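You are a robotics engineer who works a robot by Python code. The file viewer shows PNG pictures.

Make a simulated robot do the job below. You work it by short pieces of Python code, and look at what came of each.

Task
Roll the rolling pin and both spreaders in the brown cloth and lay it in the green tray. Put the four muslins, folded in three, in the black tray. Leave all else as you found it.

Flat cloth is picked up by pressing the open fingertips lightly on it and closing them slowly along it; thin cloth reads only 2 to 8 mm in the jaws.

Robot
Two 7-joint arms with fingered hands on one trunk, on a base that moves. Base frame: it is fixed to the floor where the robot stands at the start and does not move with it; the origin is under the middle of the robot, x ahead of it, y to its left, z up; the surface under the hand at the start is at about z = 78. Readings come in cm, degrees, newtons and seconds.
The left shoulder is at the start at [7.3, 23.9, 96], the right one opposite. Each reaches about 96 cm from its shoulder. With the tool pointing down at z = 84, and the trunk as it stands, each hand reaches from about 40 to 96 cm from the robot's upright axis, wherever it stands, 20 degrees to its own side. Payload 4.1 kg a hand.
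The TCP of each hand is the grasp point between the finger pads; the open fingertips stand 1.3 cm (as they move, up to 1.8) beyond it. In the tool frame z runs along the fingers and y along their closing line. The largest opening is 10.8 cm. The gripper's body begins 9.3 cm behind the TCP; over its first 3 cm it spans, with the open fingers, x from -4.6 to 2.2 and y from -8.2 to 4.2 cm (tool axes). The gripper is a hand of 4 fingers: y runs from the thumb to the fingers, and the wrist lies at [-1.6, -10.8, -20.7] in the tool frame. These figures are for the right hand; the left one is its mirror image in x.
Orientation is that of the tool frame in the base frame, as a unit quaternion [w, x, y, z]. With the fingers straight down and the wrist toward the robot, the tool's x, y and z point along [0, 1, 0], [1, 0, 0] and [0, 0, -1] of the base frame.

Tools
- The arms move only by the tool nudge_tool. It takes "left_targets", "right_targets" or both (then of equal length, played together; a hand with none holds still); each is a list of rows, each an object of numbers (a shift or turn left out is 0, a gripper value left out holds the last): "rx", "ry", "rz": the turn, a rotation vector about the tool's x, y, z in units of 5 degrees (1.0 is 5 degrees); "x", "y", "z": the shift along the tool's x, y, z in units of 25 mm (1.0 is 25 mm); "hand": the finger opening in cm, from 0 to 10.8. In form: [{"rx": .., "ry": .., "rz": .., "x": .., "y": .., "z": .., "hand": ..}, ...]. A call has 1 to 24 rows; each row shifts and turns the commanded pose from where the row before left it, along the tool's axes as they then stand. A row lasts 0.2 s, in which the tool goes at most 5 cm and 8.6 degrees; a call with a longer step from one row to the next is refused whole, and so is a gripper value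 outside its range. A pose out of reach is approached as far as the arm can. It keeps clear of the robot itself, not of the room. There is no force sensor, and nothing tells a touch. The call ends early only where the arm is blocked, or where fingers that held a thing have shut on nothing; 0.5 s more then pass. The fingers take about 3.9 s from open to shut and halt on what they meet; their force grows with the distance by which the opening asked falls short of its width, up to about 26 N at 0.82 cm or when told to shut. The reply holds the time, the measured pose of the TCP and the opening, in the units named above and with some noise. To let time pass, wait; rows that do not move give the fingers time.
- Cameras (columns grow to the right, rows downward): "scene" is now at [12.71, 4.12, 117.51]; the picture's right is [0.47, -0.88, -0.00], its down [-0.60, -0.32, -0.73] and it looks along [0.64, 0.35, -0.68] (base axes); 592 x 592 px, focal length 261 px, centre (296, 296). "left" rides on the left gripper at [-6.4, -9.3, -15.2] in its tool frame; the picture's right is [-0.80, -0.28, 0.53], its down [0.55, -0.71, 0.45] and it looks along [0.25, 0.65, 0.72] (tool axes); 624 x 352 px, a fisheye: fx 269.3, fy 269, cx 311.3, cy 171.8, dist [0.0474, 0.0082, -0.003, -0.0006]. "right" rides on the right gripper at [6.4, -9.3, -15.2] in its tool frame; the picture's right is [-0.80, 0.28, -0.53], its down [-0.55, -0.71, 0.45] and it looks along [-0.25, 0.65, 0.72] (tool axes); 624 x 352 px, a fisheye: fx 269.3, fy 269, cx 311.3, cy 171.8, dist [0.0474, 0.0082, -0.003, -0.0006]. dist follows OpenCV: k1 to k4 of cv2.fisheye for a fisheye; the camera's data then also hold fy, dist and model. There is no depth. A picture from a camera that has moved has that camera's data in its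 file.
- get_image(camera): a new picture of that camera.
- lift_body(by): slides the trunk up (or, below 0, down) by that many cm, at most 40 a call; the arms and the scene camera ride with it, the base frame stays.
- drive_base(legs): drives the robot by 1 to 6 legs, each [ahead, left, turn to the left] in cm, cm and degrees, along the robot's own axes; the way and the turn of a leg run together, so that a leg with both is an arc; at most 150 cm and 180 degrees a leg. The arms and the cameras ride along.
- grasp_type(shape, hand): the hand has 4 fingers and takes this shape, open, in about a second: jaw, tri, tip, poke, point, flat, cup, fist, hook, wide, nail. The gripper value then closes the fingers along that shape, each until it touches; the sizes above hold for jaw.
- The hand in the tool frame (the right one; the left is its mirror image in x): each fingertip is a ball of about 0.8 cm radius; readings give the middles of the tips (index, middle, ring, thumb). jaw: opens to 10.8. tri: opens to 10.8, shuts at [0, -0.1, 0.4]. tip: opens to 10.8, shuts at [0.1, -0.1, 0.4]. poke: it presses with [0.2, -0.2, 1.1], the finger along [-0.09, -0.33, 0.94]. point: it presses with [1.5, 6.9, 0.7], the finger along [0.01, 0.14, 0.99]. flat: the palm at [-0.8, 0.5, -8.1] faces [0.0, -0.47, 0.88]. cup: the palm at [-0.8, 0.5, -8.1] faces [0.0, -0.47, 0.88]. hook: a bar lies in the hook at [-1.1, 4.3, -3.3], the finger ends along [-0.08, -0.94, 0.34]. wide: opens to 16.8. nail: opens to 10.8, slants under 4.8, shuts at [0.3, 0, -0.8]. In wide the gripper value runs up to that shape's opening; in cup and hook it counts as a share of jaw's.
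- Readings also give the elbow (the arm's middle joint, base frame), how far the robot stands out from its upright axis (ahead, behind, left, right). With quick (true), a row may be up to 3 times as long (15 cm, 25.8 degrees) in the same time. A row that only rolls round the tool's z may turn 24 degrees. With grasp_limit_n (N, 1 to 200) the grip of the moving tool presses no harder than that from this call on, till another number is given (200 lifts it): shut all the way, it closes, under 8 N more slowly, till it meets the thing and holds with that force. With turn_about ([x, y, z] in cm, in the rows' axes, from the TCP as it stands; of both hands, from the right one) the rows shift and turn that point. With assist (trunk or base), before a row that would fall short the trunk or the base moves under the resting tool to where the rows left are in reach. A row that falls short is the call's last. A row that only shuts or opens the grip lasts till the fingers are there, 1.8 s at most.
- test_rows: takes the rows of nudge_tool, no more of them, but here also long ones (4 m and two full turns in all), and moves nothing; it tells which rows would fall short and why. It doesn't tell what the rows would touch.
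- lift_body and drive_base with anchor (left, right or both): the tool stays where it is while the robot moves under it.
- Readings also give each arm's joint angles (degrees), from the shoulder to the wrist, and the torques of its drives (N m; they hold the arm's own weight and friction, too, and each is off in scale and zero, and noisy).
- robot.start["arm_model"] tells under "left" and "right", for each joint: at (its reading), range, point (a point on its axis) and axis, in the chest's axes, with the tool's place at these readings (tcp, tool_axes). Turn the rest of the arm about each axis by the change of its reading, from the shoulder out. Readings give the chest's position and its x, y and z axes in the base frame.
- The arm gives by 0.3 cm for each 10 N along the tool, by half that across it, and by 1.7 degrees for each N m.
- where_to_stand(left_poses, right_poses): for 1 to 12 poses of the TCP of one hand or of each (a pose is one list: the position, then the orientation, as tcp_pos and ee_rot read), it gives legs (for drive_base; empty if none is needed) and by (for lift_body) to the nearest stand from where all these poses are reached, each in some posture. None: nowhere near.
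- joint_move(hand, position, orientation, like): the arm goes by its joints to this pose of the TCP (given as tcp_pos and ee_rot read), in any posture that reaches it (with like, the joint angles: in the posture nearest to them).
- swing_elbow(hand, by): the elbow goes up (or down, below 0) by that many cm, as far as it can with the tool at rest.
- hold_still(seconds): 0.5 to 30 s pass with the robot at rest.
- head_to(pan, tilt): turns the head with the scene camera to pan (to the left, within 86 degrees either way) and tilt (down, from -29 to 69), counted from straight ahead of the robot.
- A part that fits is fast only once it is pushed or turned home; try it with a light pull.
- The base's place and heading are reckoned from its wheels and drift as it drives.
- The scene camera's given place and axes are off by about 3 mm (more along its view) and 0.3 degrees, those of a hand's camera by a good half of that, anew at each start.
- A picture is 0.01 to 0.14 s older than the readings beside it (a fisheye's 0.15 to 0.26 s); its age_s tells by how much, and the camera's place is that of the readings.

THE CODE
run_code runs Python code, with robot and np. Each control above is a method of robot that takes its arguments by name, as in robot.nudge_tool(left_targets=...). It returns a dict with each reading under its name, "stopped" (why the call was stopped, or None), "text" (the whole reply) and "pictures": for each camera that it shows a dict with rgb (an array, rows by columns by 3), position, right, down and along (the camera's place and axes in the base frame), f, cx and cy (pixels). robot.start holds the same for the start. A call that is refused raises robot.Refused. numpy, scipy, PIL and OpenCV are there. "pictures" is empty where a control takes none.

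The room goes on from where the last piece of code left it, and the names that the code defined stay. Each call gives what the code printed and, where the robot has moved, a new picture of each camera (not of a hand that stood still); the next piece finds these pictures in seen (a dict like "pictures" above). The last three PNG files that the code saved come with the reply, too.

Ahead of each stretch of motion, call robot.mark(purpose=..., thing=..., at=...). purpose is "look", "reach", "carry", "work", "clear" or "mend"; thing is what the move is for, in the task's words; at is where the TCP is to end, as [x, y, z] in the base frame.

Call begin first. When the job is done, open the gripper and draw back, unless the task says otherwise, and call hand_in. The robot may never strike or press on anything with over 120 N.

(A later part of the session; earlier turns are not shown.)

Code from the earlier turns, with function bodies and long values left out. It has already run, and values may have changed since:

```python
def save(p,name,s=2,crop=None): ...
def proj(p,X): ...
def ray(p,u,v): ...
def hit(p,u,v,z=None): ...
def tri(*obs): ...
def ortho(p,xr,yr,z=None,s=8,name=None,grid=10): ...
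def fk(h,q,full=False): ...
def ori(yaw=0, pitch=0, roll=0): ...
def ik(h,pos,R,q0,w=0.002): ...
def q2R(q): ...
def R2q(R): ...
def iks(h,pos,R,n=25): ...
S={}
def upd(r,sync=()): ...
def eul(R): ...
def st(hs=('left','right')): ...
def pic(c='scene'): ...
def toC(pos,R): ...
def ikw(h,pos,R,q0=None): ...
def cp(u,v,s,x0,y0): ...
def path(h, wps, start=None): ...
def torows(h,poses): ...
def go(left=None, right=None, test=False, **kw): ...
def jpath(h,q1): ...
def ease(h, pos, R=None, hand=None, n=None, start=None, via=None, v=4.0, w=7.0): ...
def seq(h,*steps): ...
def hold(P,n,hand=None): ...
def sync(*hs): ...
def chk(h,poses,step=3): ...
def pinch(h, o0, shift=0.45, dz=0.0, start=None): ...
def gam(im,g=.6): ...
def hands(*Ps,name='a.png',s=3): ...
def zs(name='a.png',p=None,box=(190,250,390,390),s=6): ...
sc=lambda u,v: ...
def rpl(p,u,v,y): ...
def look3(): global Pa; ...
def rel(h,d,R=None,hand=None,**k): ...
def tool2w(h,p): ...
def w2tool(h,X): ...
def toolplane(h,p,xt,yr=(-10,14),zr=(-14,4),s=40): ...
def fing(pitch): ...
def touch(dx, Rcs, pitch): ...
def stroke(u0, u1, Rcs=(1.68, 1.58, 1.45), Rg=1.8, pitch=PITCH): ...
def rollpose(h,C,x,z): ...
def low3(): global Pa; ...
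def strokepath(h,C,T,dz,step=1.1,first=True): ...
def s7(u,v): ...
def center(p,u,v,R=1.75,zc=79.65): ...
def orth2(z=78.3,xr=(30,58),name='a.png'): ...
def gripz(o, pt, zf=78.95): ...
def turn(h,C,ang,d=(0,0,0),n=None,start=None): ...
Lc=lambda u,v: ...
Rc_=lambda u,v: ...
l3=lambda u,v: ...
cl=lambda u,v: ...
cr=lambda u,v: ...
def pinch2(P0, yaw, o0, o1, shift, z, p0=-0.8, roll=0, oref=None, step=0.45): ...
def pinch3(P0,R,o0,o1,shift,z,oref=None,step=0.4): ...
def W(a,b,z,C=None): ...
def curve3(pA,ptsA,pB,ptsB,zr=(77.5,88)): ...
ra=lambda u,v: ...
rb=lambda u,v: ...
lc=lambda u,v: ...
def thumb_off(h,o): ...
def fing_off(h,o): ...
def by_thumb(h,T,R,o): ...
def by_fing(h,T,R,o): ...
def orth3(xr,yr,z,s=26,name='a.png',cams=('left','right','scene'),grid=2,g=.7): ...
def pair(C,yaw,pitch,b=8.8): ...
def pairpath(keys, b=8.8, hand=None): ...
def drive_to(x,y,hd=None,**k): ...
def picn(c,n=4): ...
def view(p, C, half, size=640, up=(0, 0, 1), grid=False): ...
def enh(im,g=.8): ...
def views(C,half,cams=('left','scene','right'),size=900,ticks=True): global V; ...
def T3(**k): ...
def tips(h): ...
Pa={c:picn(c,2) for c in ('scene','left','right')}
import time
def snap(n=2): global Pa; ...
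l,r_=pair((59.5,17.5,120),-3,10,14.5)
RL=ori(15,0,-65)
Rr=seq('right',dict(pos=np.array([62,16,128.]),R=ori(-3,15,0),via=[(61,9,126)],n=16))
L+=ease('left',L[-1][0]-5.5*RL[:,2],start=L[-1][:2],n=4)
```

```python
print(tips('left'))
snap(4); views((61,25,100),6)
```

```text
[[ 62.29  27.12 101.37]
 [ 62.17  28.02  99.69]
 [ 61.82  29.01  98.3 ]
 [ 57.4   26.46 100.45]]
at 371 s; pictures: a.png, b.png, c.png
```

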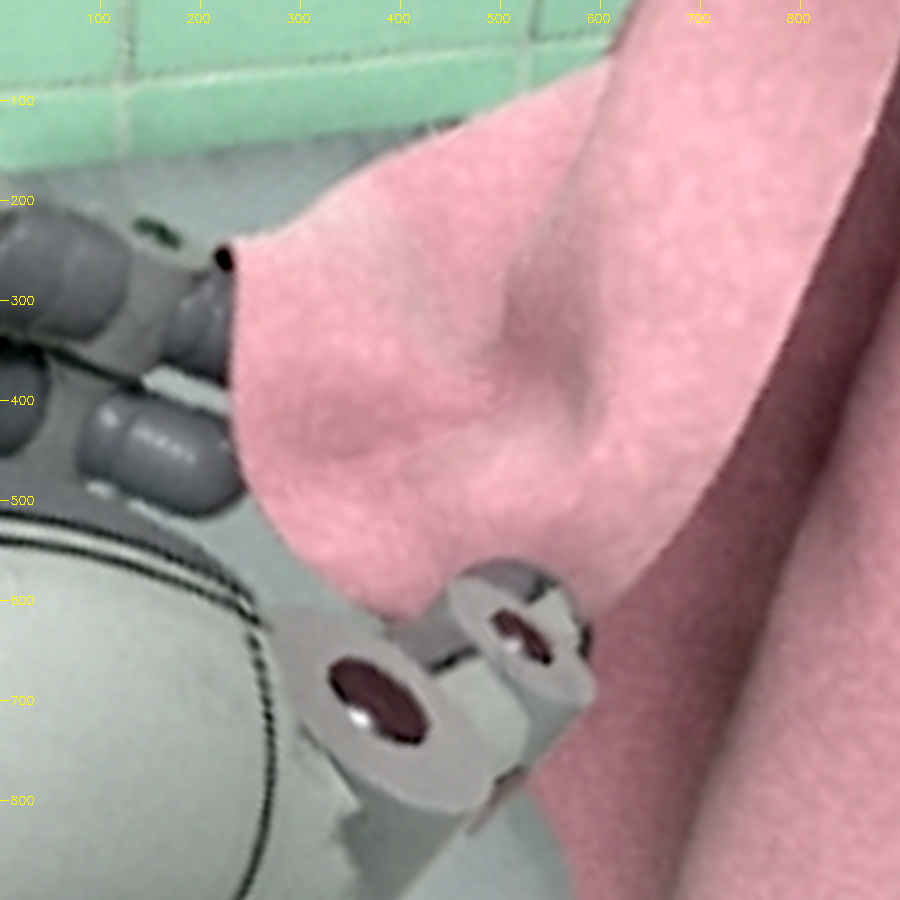

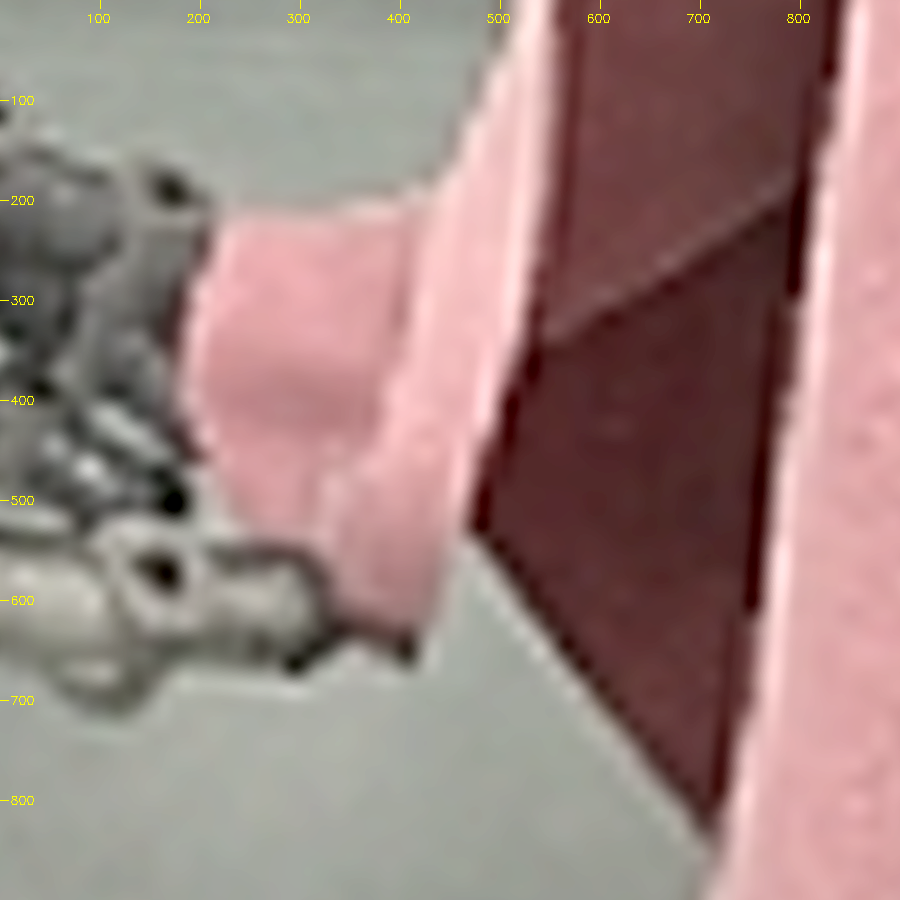

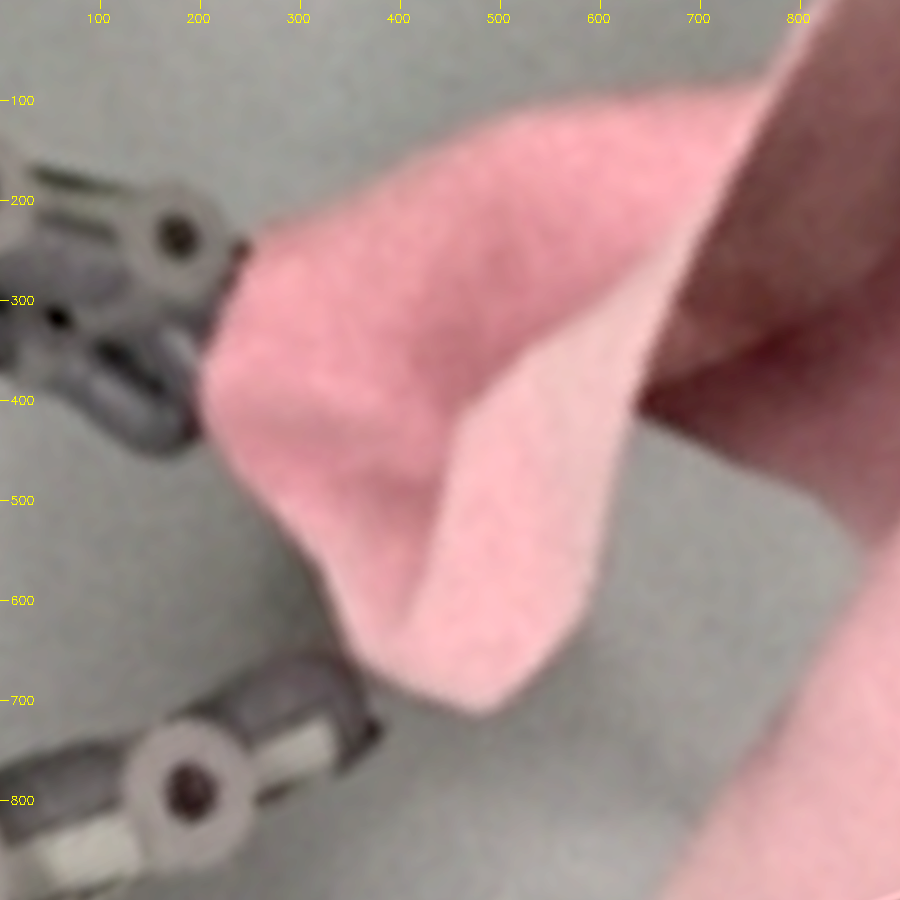

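```python
P=seq('left',rel('left',(-1.5,2.8,-3.0),n=5))
r=go(P); st(['left'])
time.sleep(2); snap(2); views((61,19,98),13)
```

```text
t 372.4 base [-3.93, 20.19, -3.1] chest [-3.24, 19.99, 122.07]
left [58.15, 30.1, 97.8] [ 14.9   0.1 -65.3] open 3.38 err [-0.06 -0.01 -0.02] q [29.0, 61.0, -56.0, 121.0, -9.0, -30.0, 147.0] elb [22.7, 73.5, 106.0]
at 375 s; pictures: scene, left, a.png, b.png, c.png
```

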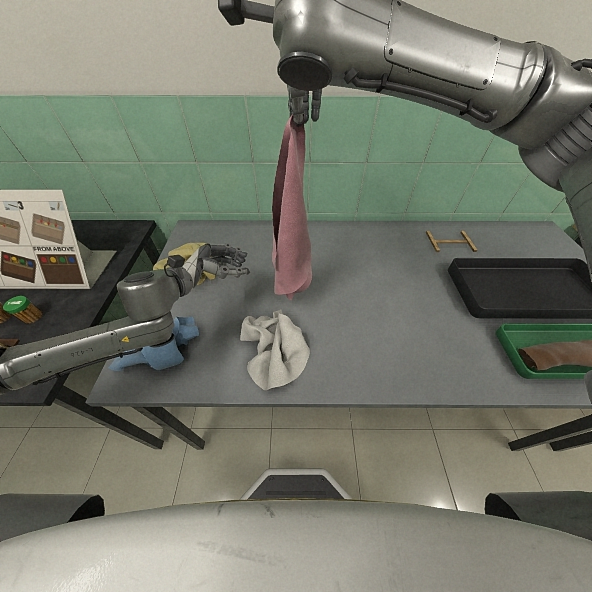

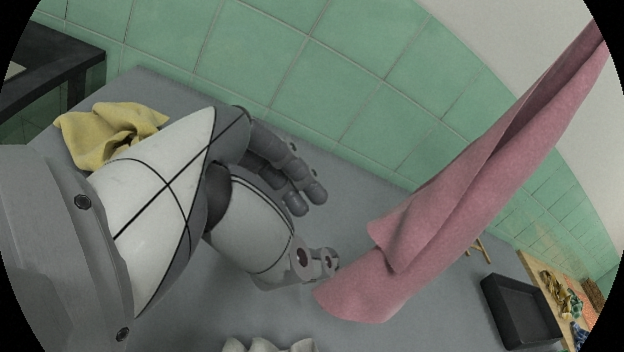

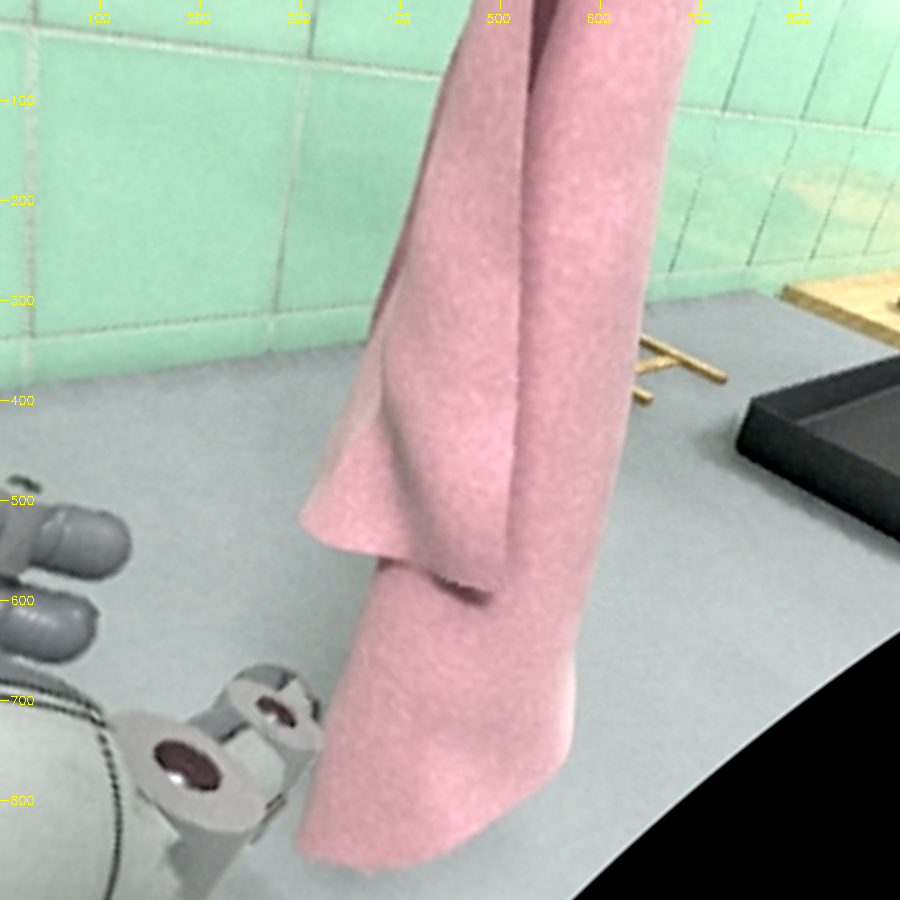

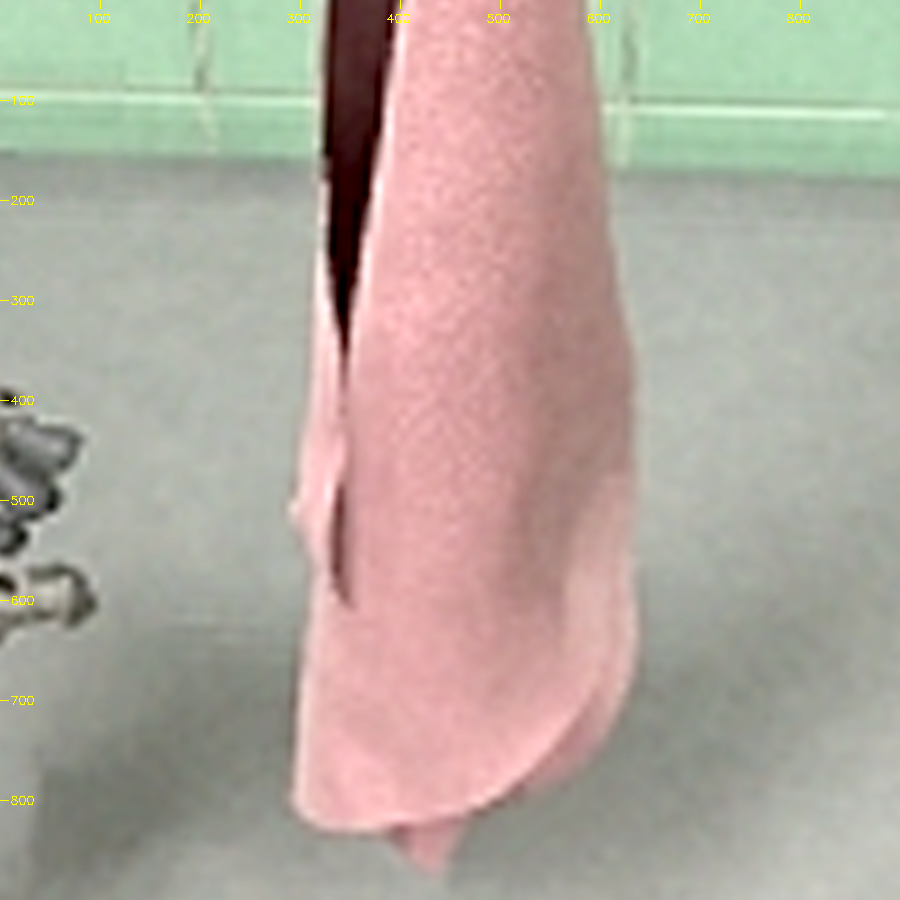

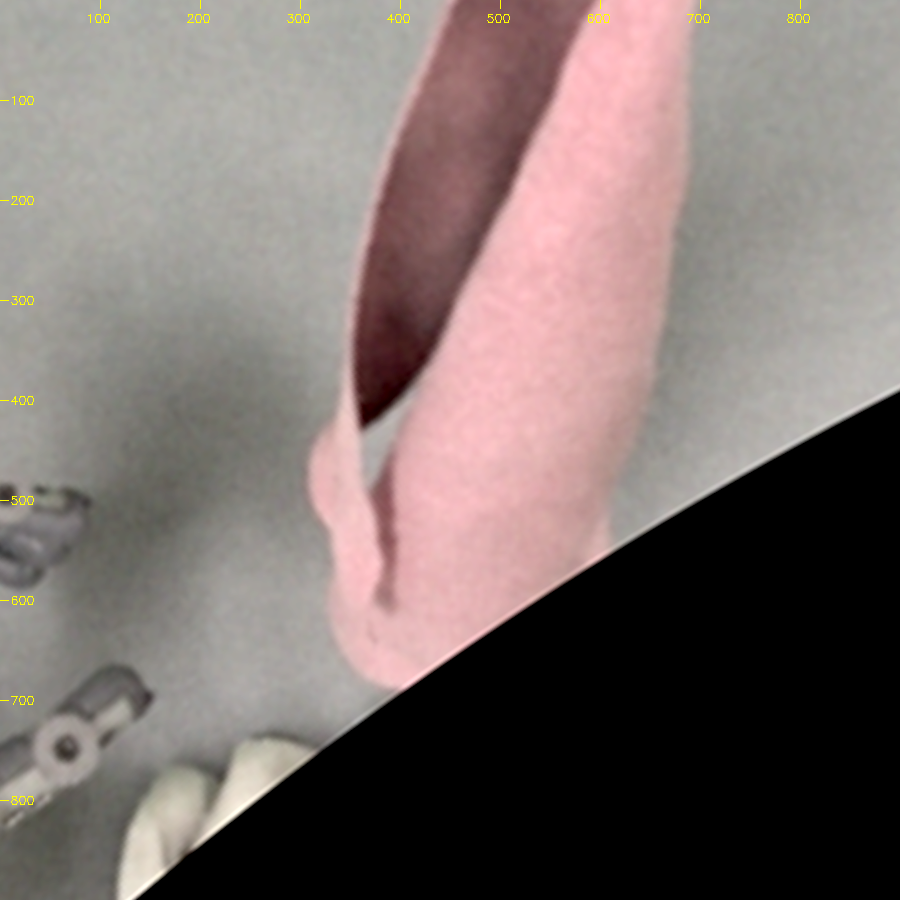

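```python
snap(5); views((61,19,103),13)
```

```text
at 375 s; pictures: a.png, b.png, c.png
```

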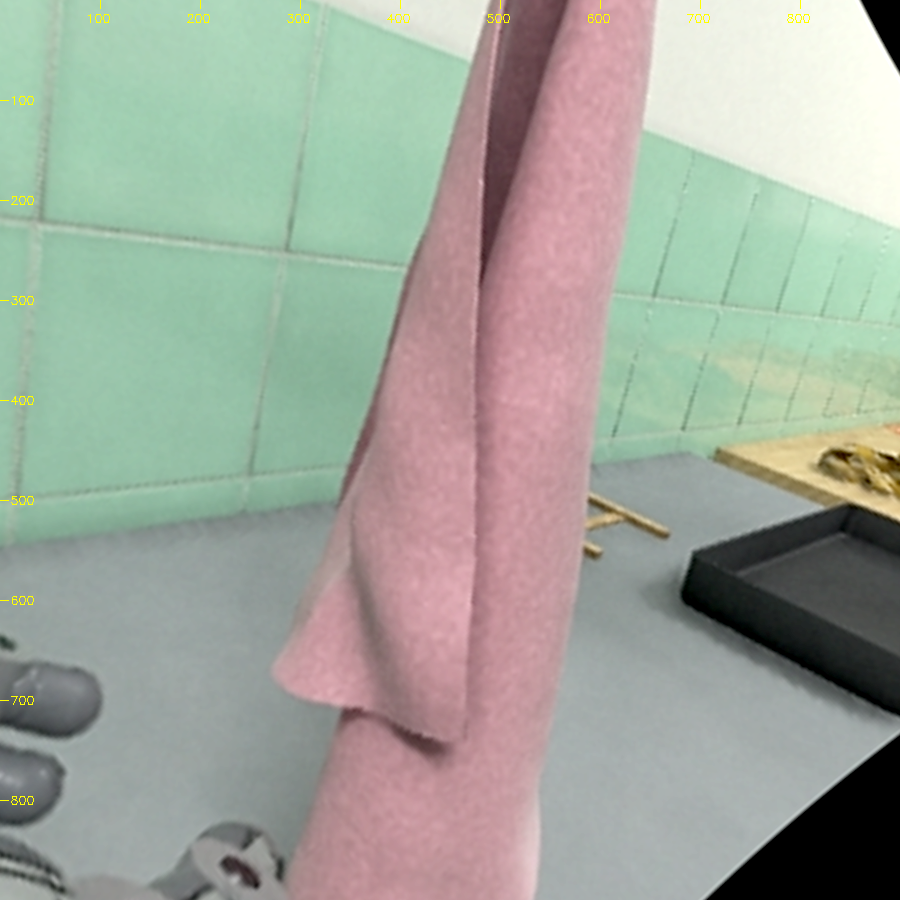

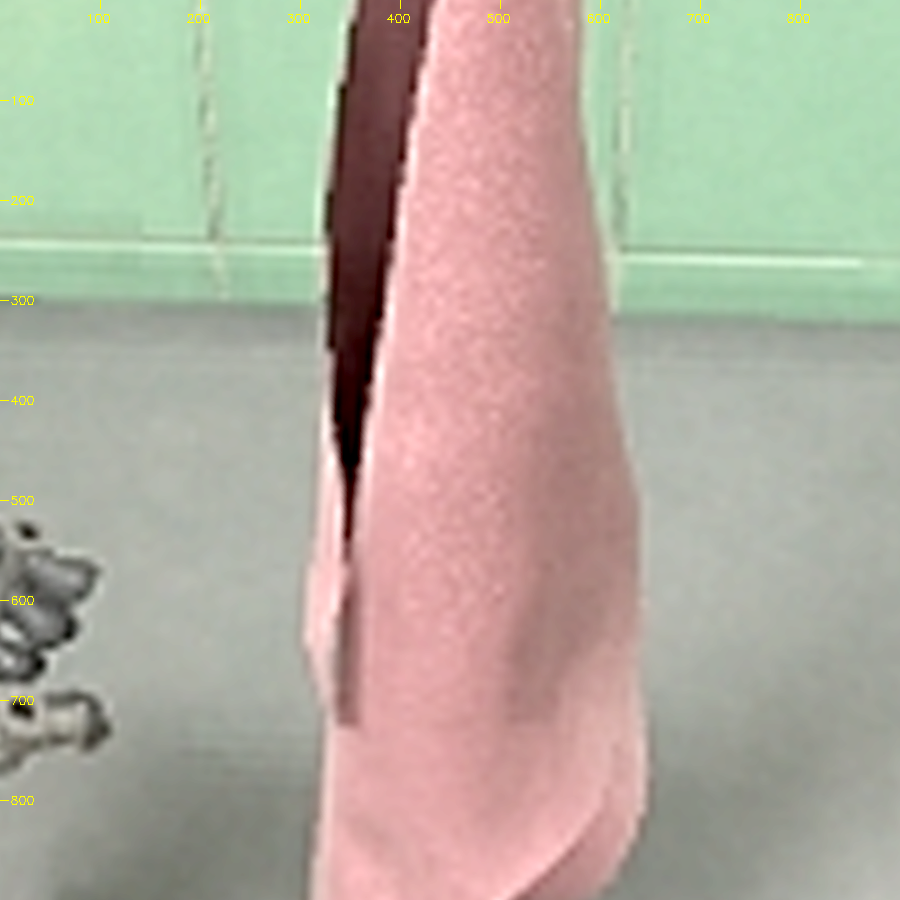

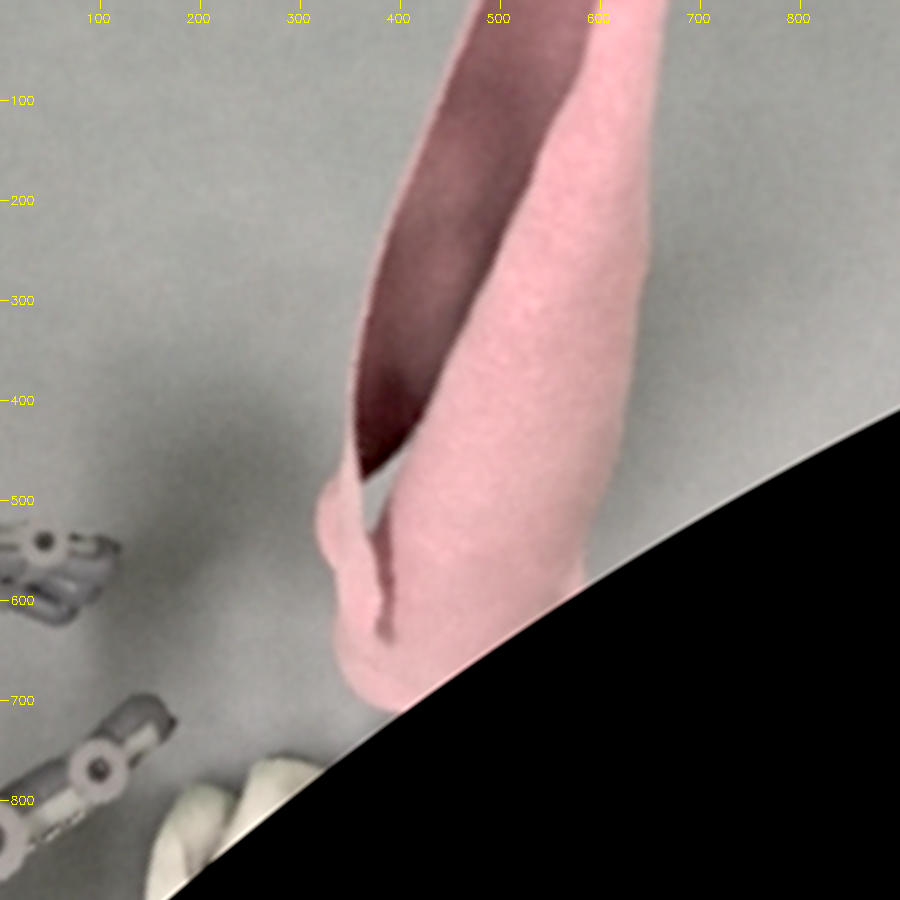

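```python
eL=[(463,742),(466,680),(472,580),(476,470),(476,370),(481,200),(493,30)]
print(curve3(V['left'],eL,V['scene'],[(335,730),(333,660),(340,600),(348,560),(345,500),(334,440),(328,350),(328,220),(342,80),(360,0)],zr=(92,118)))
print(curve3(V['left'],eL,V['right'],[(372,635),(380,590),(374,545),(362,500),(355,420),(360,330),(385,230),(430,120),(475,0)],zr=(92,118)))
print('fold',T3(l=(273,672),r=(318,525),s=(305,630)))
print('leaf left bottom',tri((Pa['left'],318,295),(Pa['scene'],276,292)))
print('D',hit(Pa['scene'],292,298,83))
```

```text
[[ 56.04  22.3   97.45   0.99]
 [ 56.36  22.38  99.06   2.16]
 [ 57.16  21.99 101.29   0.47]
 [ 57.87  21.93 103.89   0.22]
 [ 58.36  22.21 106.24   0.52]
 [ 61.19  19.92 109.95  88.14]
 [ 60.55  21.66 113.67  10.89]]
[[ 56.51  21.51  96.83  24.17]
 [ 56.69  21.84  98.69   6.65]
 [ 57.31  21.76 101.16   0.86]
 [ 58.1   21.6  103.76   2.7 ]
 [ 58.75  21.69 106.11   6.1 ]
 [ 61.19  19.92 109.95  68.47]
 [ 60.55  21.66 113.67   1.49]]
fold (array([61.41, 23.31, 96.16]), [0.54, 0.31, 0.42])
leaf left bottom (array([59.07, 22.73, 85.68]), [0.46, 0.46])
D [58.25688642 18.29508804 83.        ]
at 375 s; pictures: none, as the robot has not moved
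```

```python
def ikpath(h,pos,R,n=8):
    q=S[h+'_joint angles']
    for P in ease(h,pos,R,n=n): q,e,el=ikw(h,P[0],P[1],q)
    print(h,np.round(pos,1),np.round(eul(R)),q.round().tolist(),e,el)
ikpath('right',(62,15,128),ori(-58,15,0))
ikpath('right',(62,15,128),ori(-68,10,0))
for yw_ in (30,40,50):
    ikpath('left',(60,27,108),ori(yw_,0,-70)); ikpath('left',(65,21,98.5),ori(yw_,0,-70))
r=go(seq('left',dict(pos=np.array([60,27,108.]),R=ori(45,0,-70),n=10),dict(pos=np.array([65,21,98.5]),n=5)),seq('right',dict(pos=np.array([62,15,128.]),R=ori(-62,12,0),n=12)),test=True)
```

```text
right [ 62  15 128] [-58.  15.   0.] [122.0, 28.0, -91.0, 88.0, 86.0, -115.0, 129.0] 0.0 [ 37.  -3. 146.]
right [ 62  15 128] [-68.  10.   0.] [124.0, 26.0, -94.0, 80.0, 95.0, -115.0, 133.0] 0.0 [ 36.  -1. 146.]
left [ 60  27 108] [ 30.   0. -70.] [38.0, 54.0, -55.0, 130.0, -6.0, -60.0, 151.0] 0.0 [ 28.  69. 106.]
left [65.  21.  98.5] [ 30.   0. -70.] [36.0, 39.0, -57.0, 110.0, -16.0, -51.0, 150.0] 0.0 [29. 62. 98.]
left [ 60  27 108] [ 40.  -0. -70.] [39.0, 48.0, -56.0, 131.0, -11.0, -75.0, 152.0] 0.0 [ 30.  66. 103.]
left [65.  21.  98.5] [ 40.  -0. -70.] [35.0, 33.0, -57.0, 110.0, -22.0, -64.0, 152.0] 0.0 [29. 59. 96.]
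left [ 60  27 108] [ 50.   0. -70.] [39.0, 40.0, -56.0, 130.0, -16.0, -90.0, 152.0] 0.0 [ 31.  62. 101.]
left [65.  21.  98.5] [ 50.   0. -70.] [35.0, 28.0, -58.0, 108.0, -26.0, -76.0, 154.0] 0.0 [30. 55. 95.]
every row is in reach
left fingertips at the last pose, as now bent (base frame): [[67.3, 22.2, 99.1], [66.8, 22.7, 97.4], [66.1, 23.4, 95.9], [63.4, 19.0, 98.2]]
right fingertips at the last pose, as now bent (base frame): [[63.1, 15.0, 127.6], [61.3, 14.5, 127.6], [59.6, 13.8, 128.0], [62.0, 15.5, 127.5]]
at 375 s; pictures: scene
```

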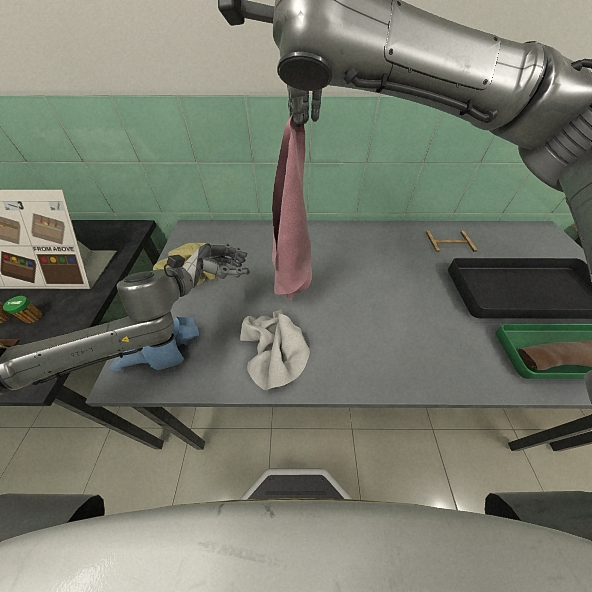

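```python
robot.mark(purpose='reach',thing='pink muslin',at=[65,22,99])
RL=ori(45,0,-70)
r=go(seq('left',dict(pos=np.array([58.5,29,107.]),R=RL,hand=2.8,n=10)),seq('right',dict(pos=np.array([62,15,128.]),R=ori(-58,15,0),n=11)))
st(); time.sleep(2.5); snap(2); views((63,20,103),13)
```

```text
t 378.0 base [-3.93, 20.19, -3.1] chest [-3.25, 20.0, 122.04]
left [58.5, 29.05, 106.93] [ 45.7  -0.7 -70.1] open 2.83 err [ 0.    0.05 -0.07] q [33.0, 44.0, -52.0, 134.0, -16.0, -81.0, 148.0] elb [27.4, 65.0, 99.5]
right [61.94, 15.11, 128.05] [-57.9  15.1   0.1] open 0.0 err [-0.06  0.11  0.05] q [127.0, 28.0, -97.0, 90.0, 91.0, -110.0, 130.0] elb [34.7, -2.4, 148.3]
at 379 s; pictures: scene, right, left, a.png, b.png, c.png
```

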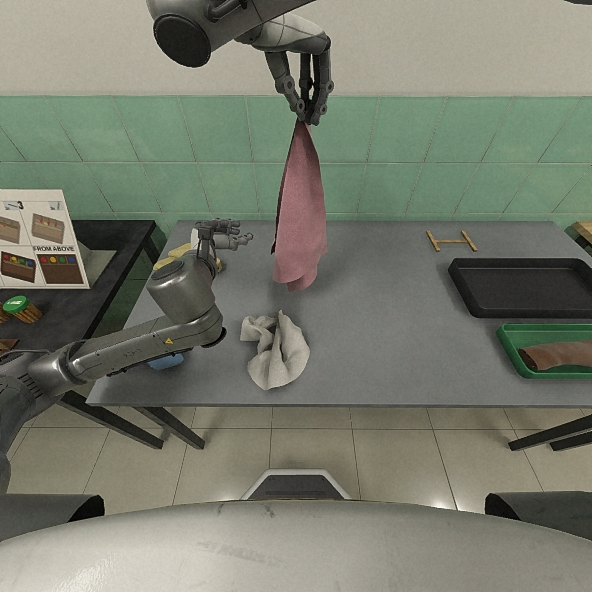

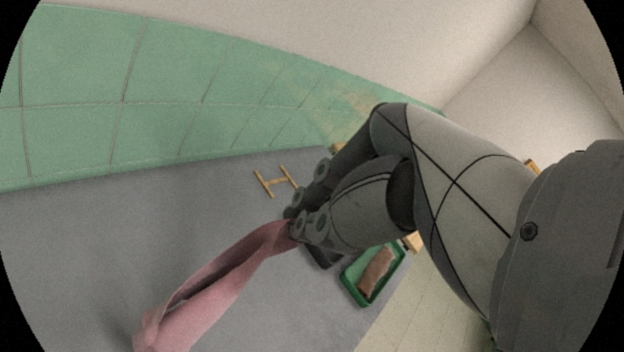

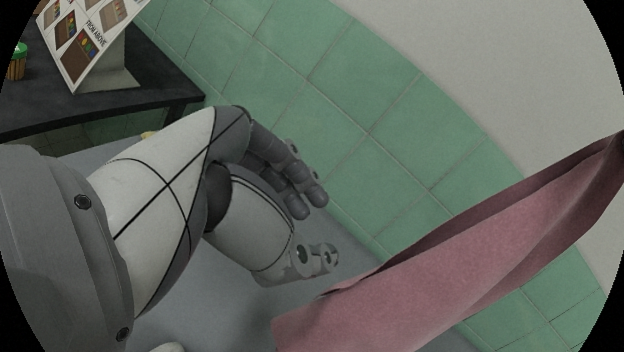

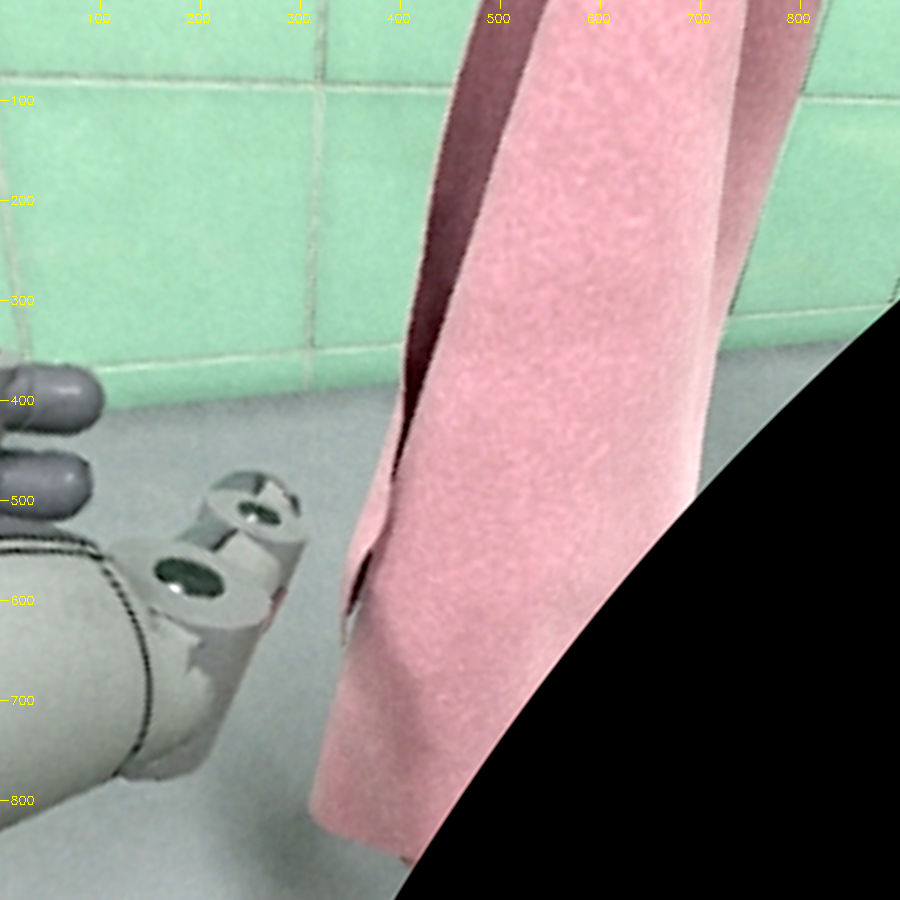

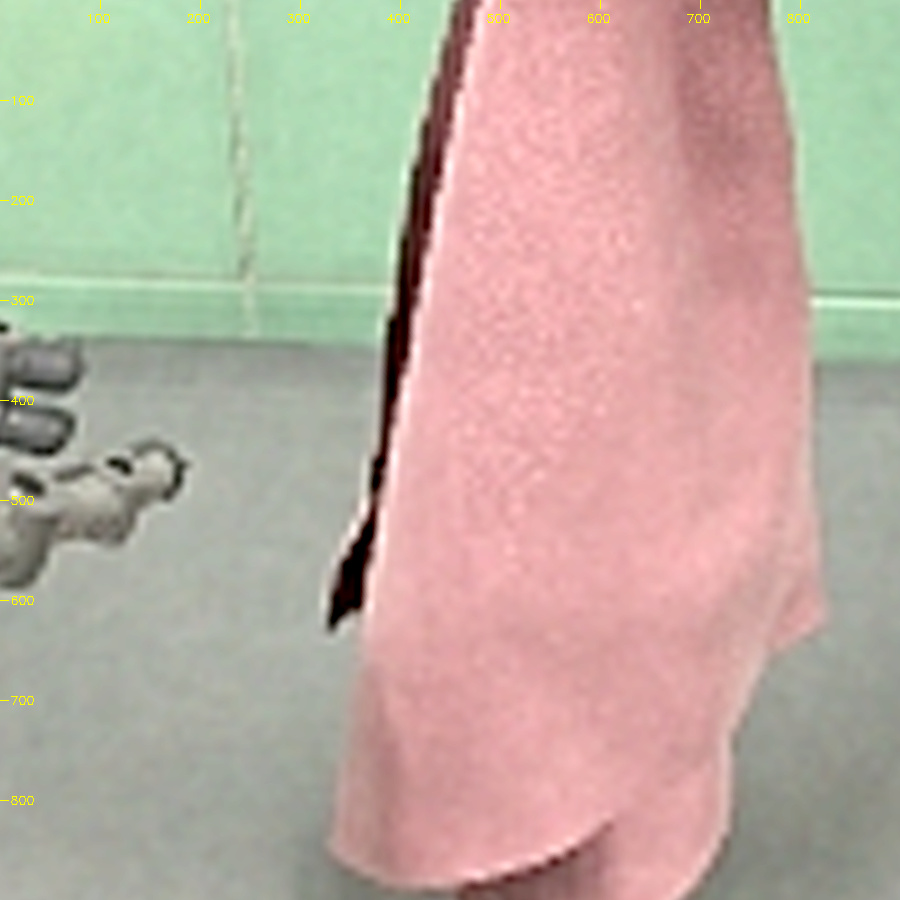

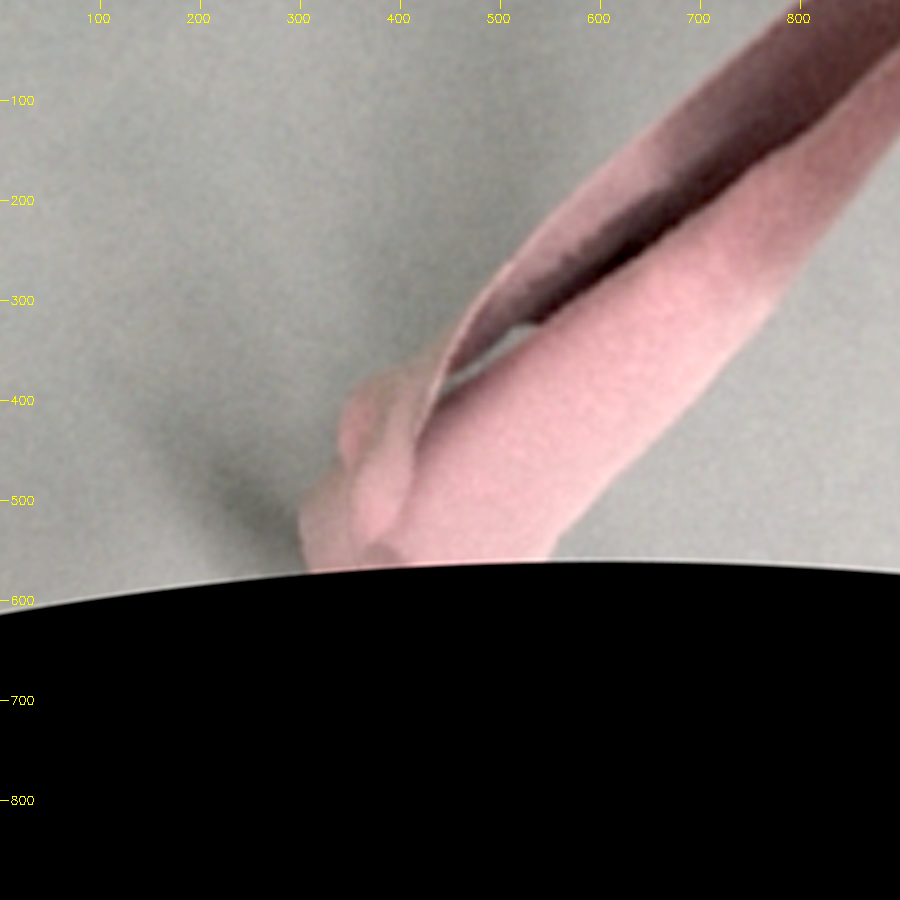

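```python
print('K',T3(l=(343,645),s=(328,630),r=(368,545)))
eL=[(352,585),(386,525),(395,470),(404,390),(413,310),(428,220),(460,70)]
print(curve3(V['left'],eL,V['right'],[(368,545),(400,520),(415,470),(418,435),(435,395),(445,350),(480,295),(560,205),(660,110),(790,0)],zr=(94,116)))
print('fold',T3(r=(345,410),l=(350,570)))
print(Pa['left']['position'],Pa['right']['position'],tips('left'))
for c in V: print(c,proj(V[c],tips('left')).round().tolist())
```

```text
K (array([62.13, 23.14, 96.96]), [0.08, 0.54, 0.59])
[[ 62.2   23.01  99.24   3.05]
 [ 62.16  22.15 101.33   0.39]
 [ 62.46  21.92 103.01   0.18]
 [ 62.89  21.72 105.31   0.51]
 [ 63.59  21.38 107.3    0.47]
 [ 63.96  21.07 109.61   0.7 ]
 [ 64.67  20.34 113.07   1.55]]
fold (array([66.74, 20.74, 95.36]), [0.41, 0.41])
[ 43.4   31.14 118.29] [ 60.49  29.5  140.22] [[ 60.65  30.14 107.63]
 [ 60.03  30.58 105.9 ]
 [ 59.36  31.29 104.4 ]
 [ 57.14  27.27 106.74]]
left [[69.0, 398.0], [58.0, 489.0], [33.0, 572.0], [258.0, 515.0]]
scene [[72.0, 362.0], [59.0, 428.0], [35.0, 486.0], [167.0, 467.0]]
right [[190.0, 724.0], [190.0, 755.0], [182.0, 791.0], [370.0, 775.0]]
at 379 s; pictures: none, as the robot has not moved
```

```python
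def thumb_tool(h,o):
    s=1 if h=='left' else -1
    return np.array([s*(0.7*o/10.8-0.1*(1-o/10.8)),-(o/2+0.8),0.25])
def tcp_for_thumb(h,T,R,o): return np.array(T,float)-R@thumb_tool(h,o)
RL=ori(52,0,-72); o=2.4
df=np.array([.9,-.45,0]); nf=np.array([.45,.9,0])
E=[(63.9,21.2,109),(62.9,21.7,105.3),(62.2,22.15,101.3),(62.2,22.7,98.6)]
Ts=[np.array(e)+dep*df-0.9*nf for e,dep in zip(E,(1.7,1.9,1.9,1.7))]
G=[tcp_for_thumb('left',T,RL,o) for T in Ts]
P=seq('left',dict(pos=G[0]-4*df,R=RL,hand=o,n=4),dict(pos=G[0],n=4))
chk('left',P,4)
r=go(P); st(['left']); print(tips('left'))
snap(2); views((63,20,104),10)
```

```text
left [ 62.  23. 109.] [42.0, 31.0, -55.0, 123.0, -19.0, -91.0, 150.0] 0.0 [33. 56. 99.]
left [ 66.  21. 109.] [45.0, 29.0, -54.0, 115.0, -17.0, -87.0, 150.0] 0.0 [ 35.  54. 100.]
t 381.5 base [-3.93, 20.19, -3.1] chest [-3.2, 19.95, 122.06]
left [66.12, 21.32, 109.15] [ 52.   -0.  -71.8] open 2.22 err [ 0.03 -0.01 -0.  ] q [45.0, 29.0, -54.0, 116.0, -17.0, -88.0, 150.0] elb [34.8, 54.4, 99.9]
[[ 67.78  22.37 109.82]
 [ 67.46  22.68 108.02]
 [ 66.71  23.44 106.69]
 [ 65.11  19.62 108.96]]
at 382 s; pictures: scene, left, a.png, b.png, c.png
```

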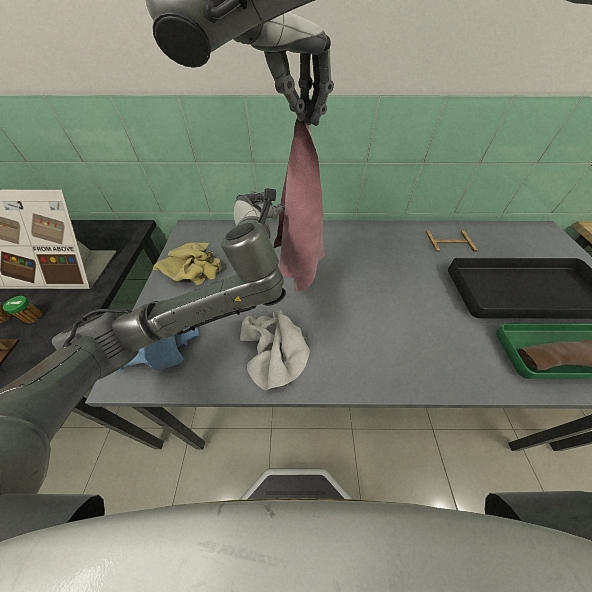

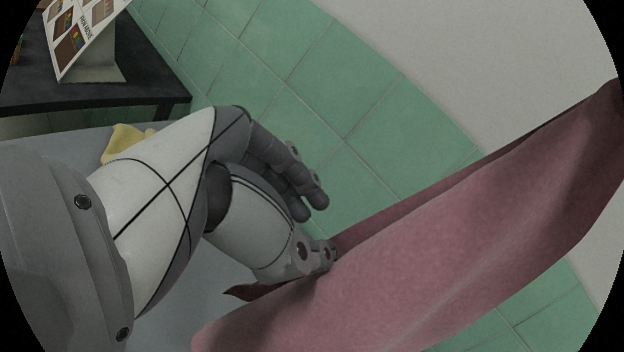

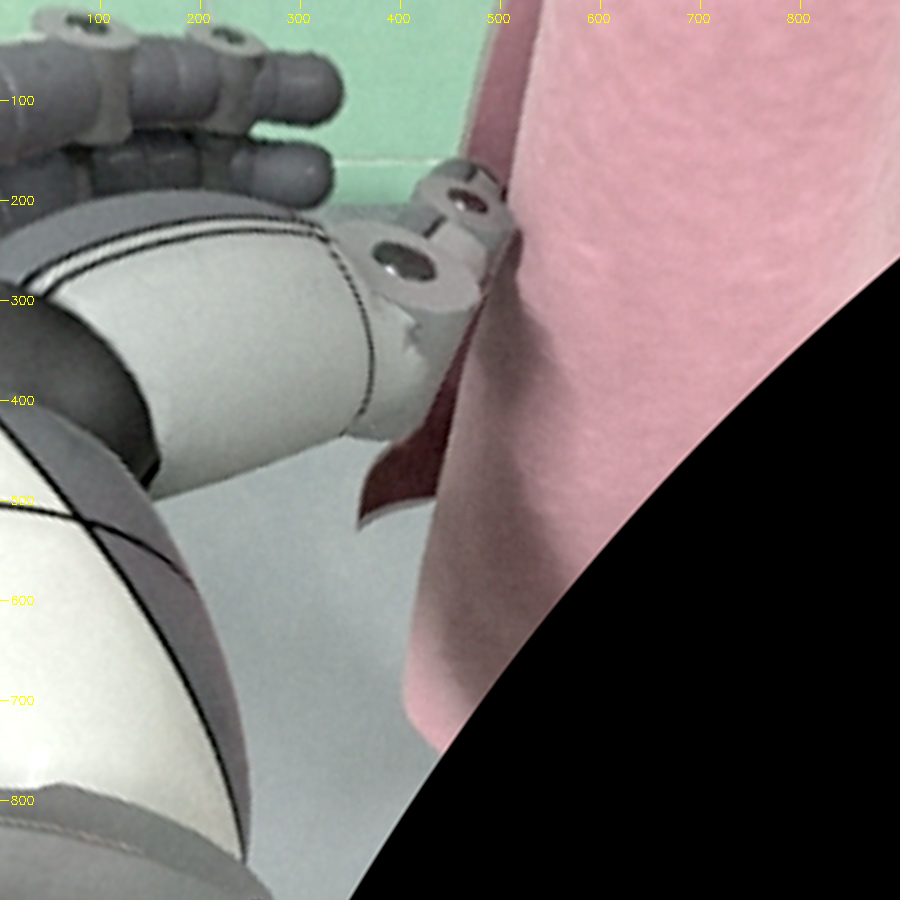

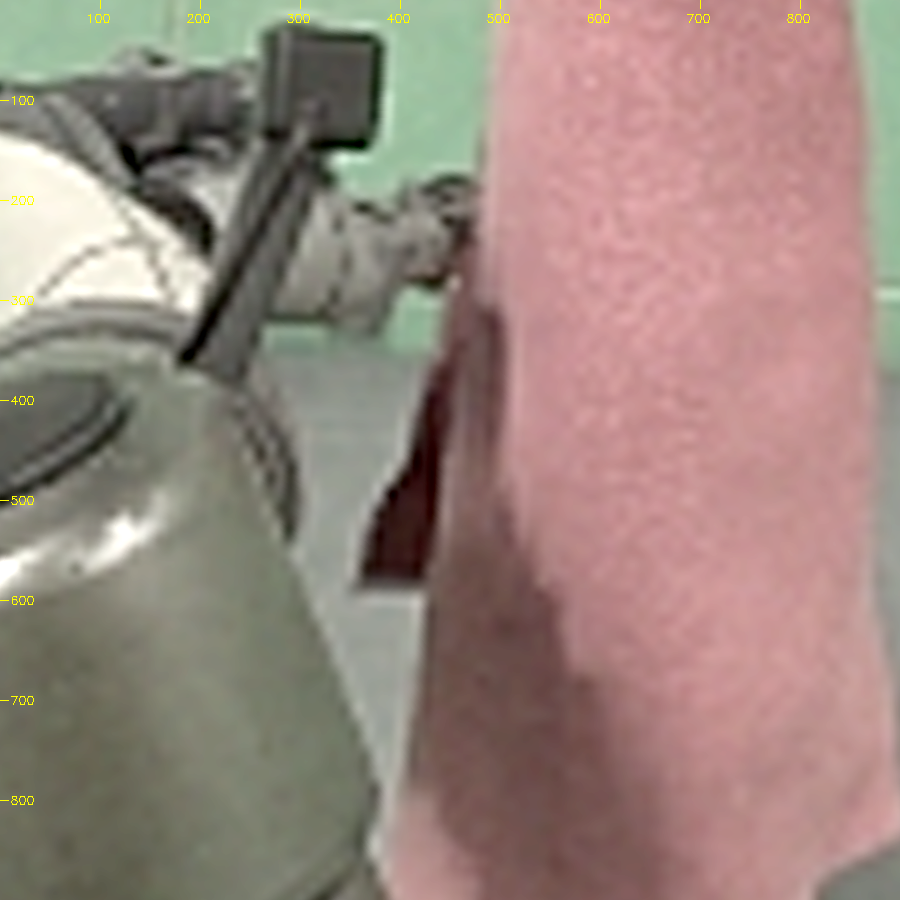

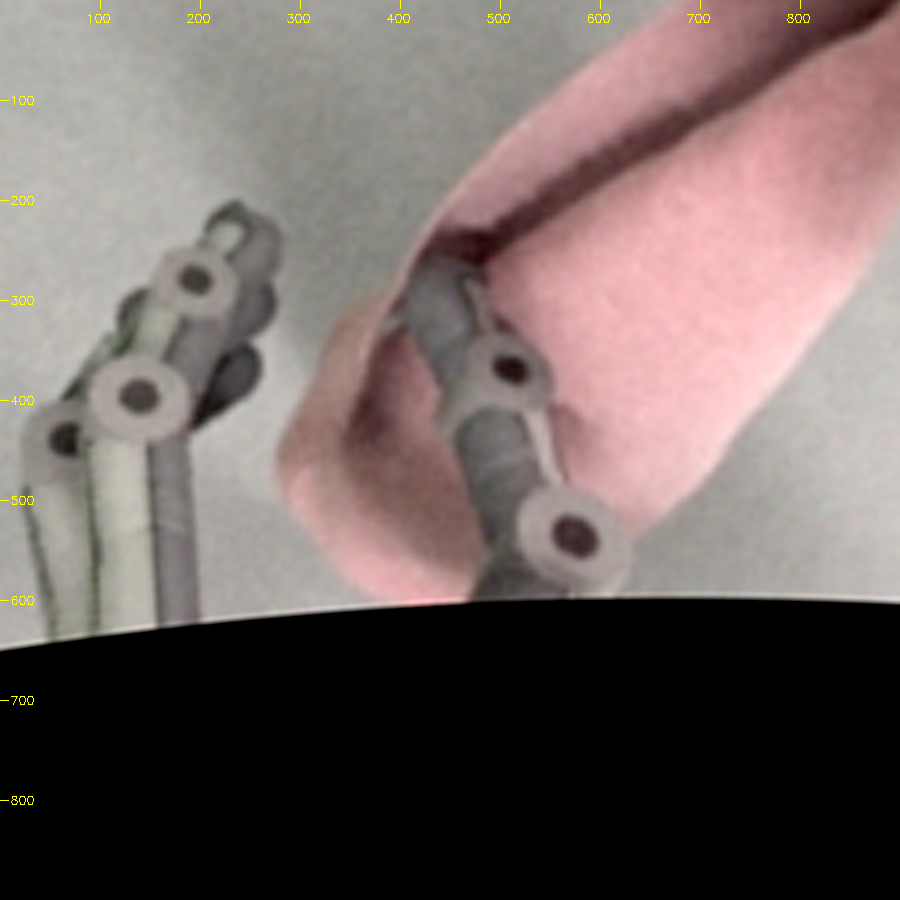

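```python
time.sleep(1); snap(3); views((66,20,102),8)
```

```text
at 385 s; pictures: a.png, b.png, c.png
```

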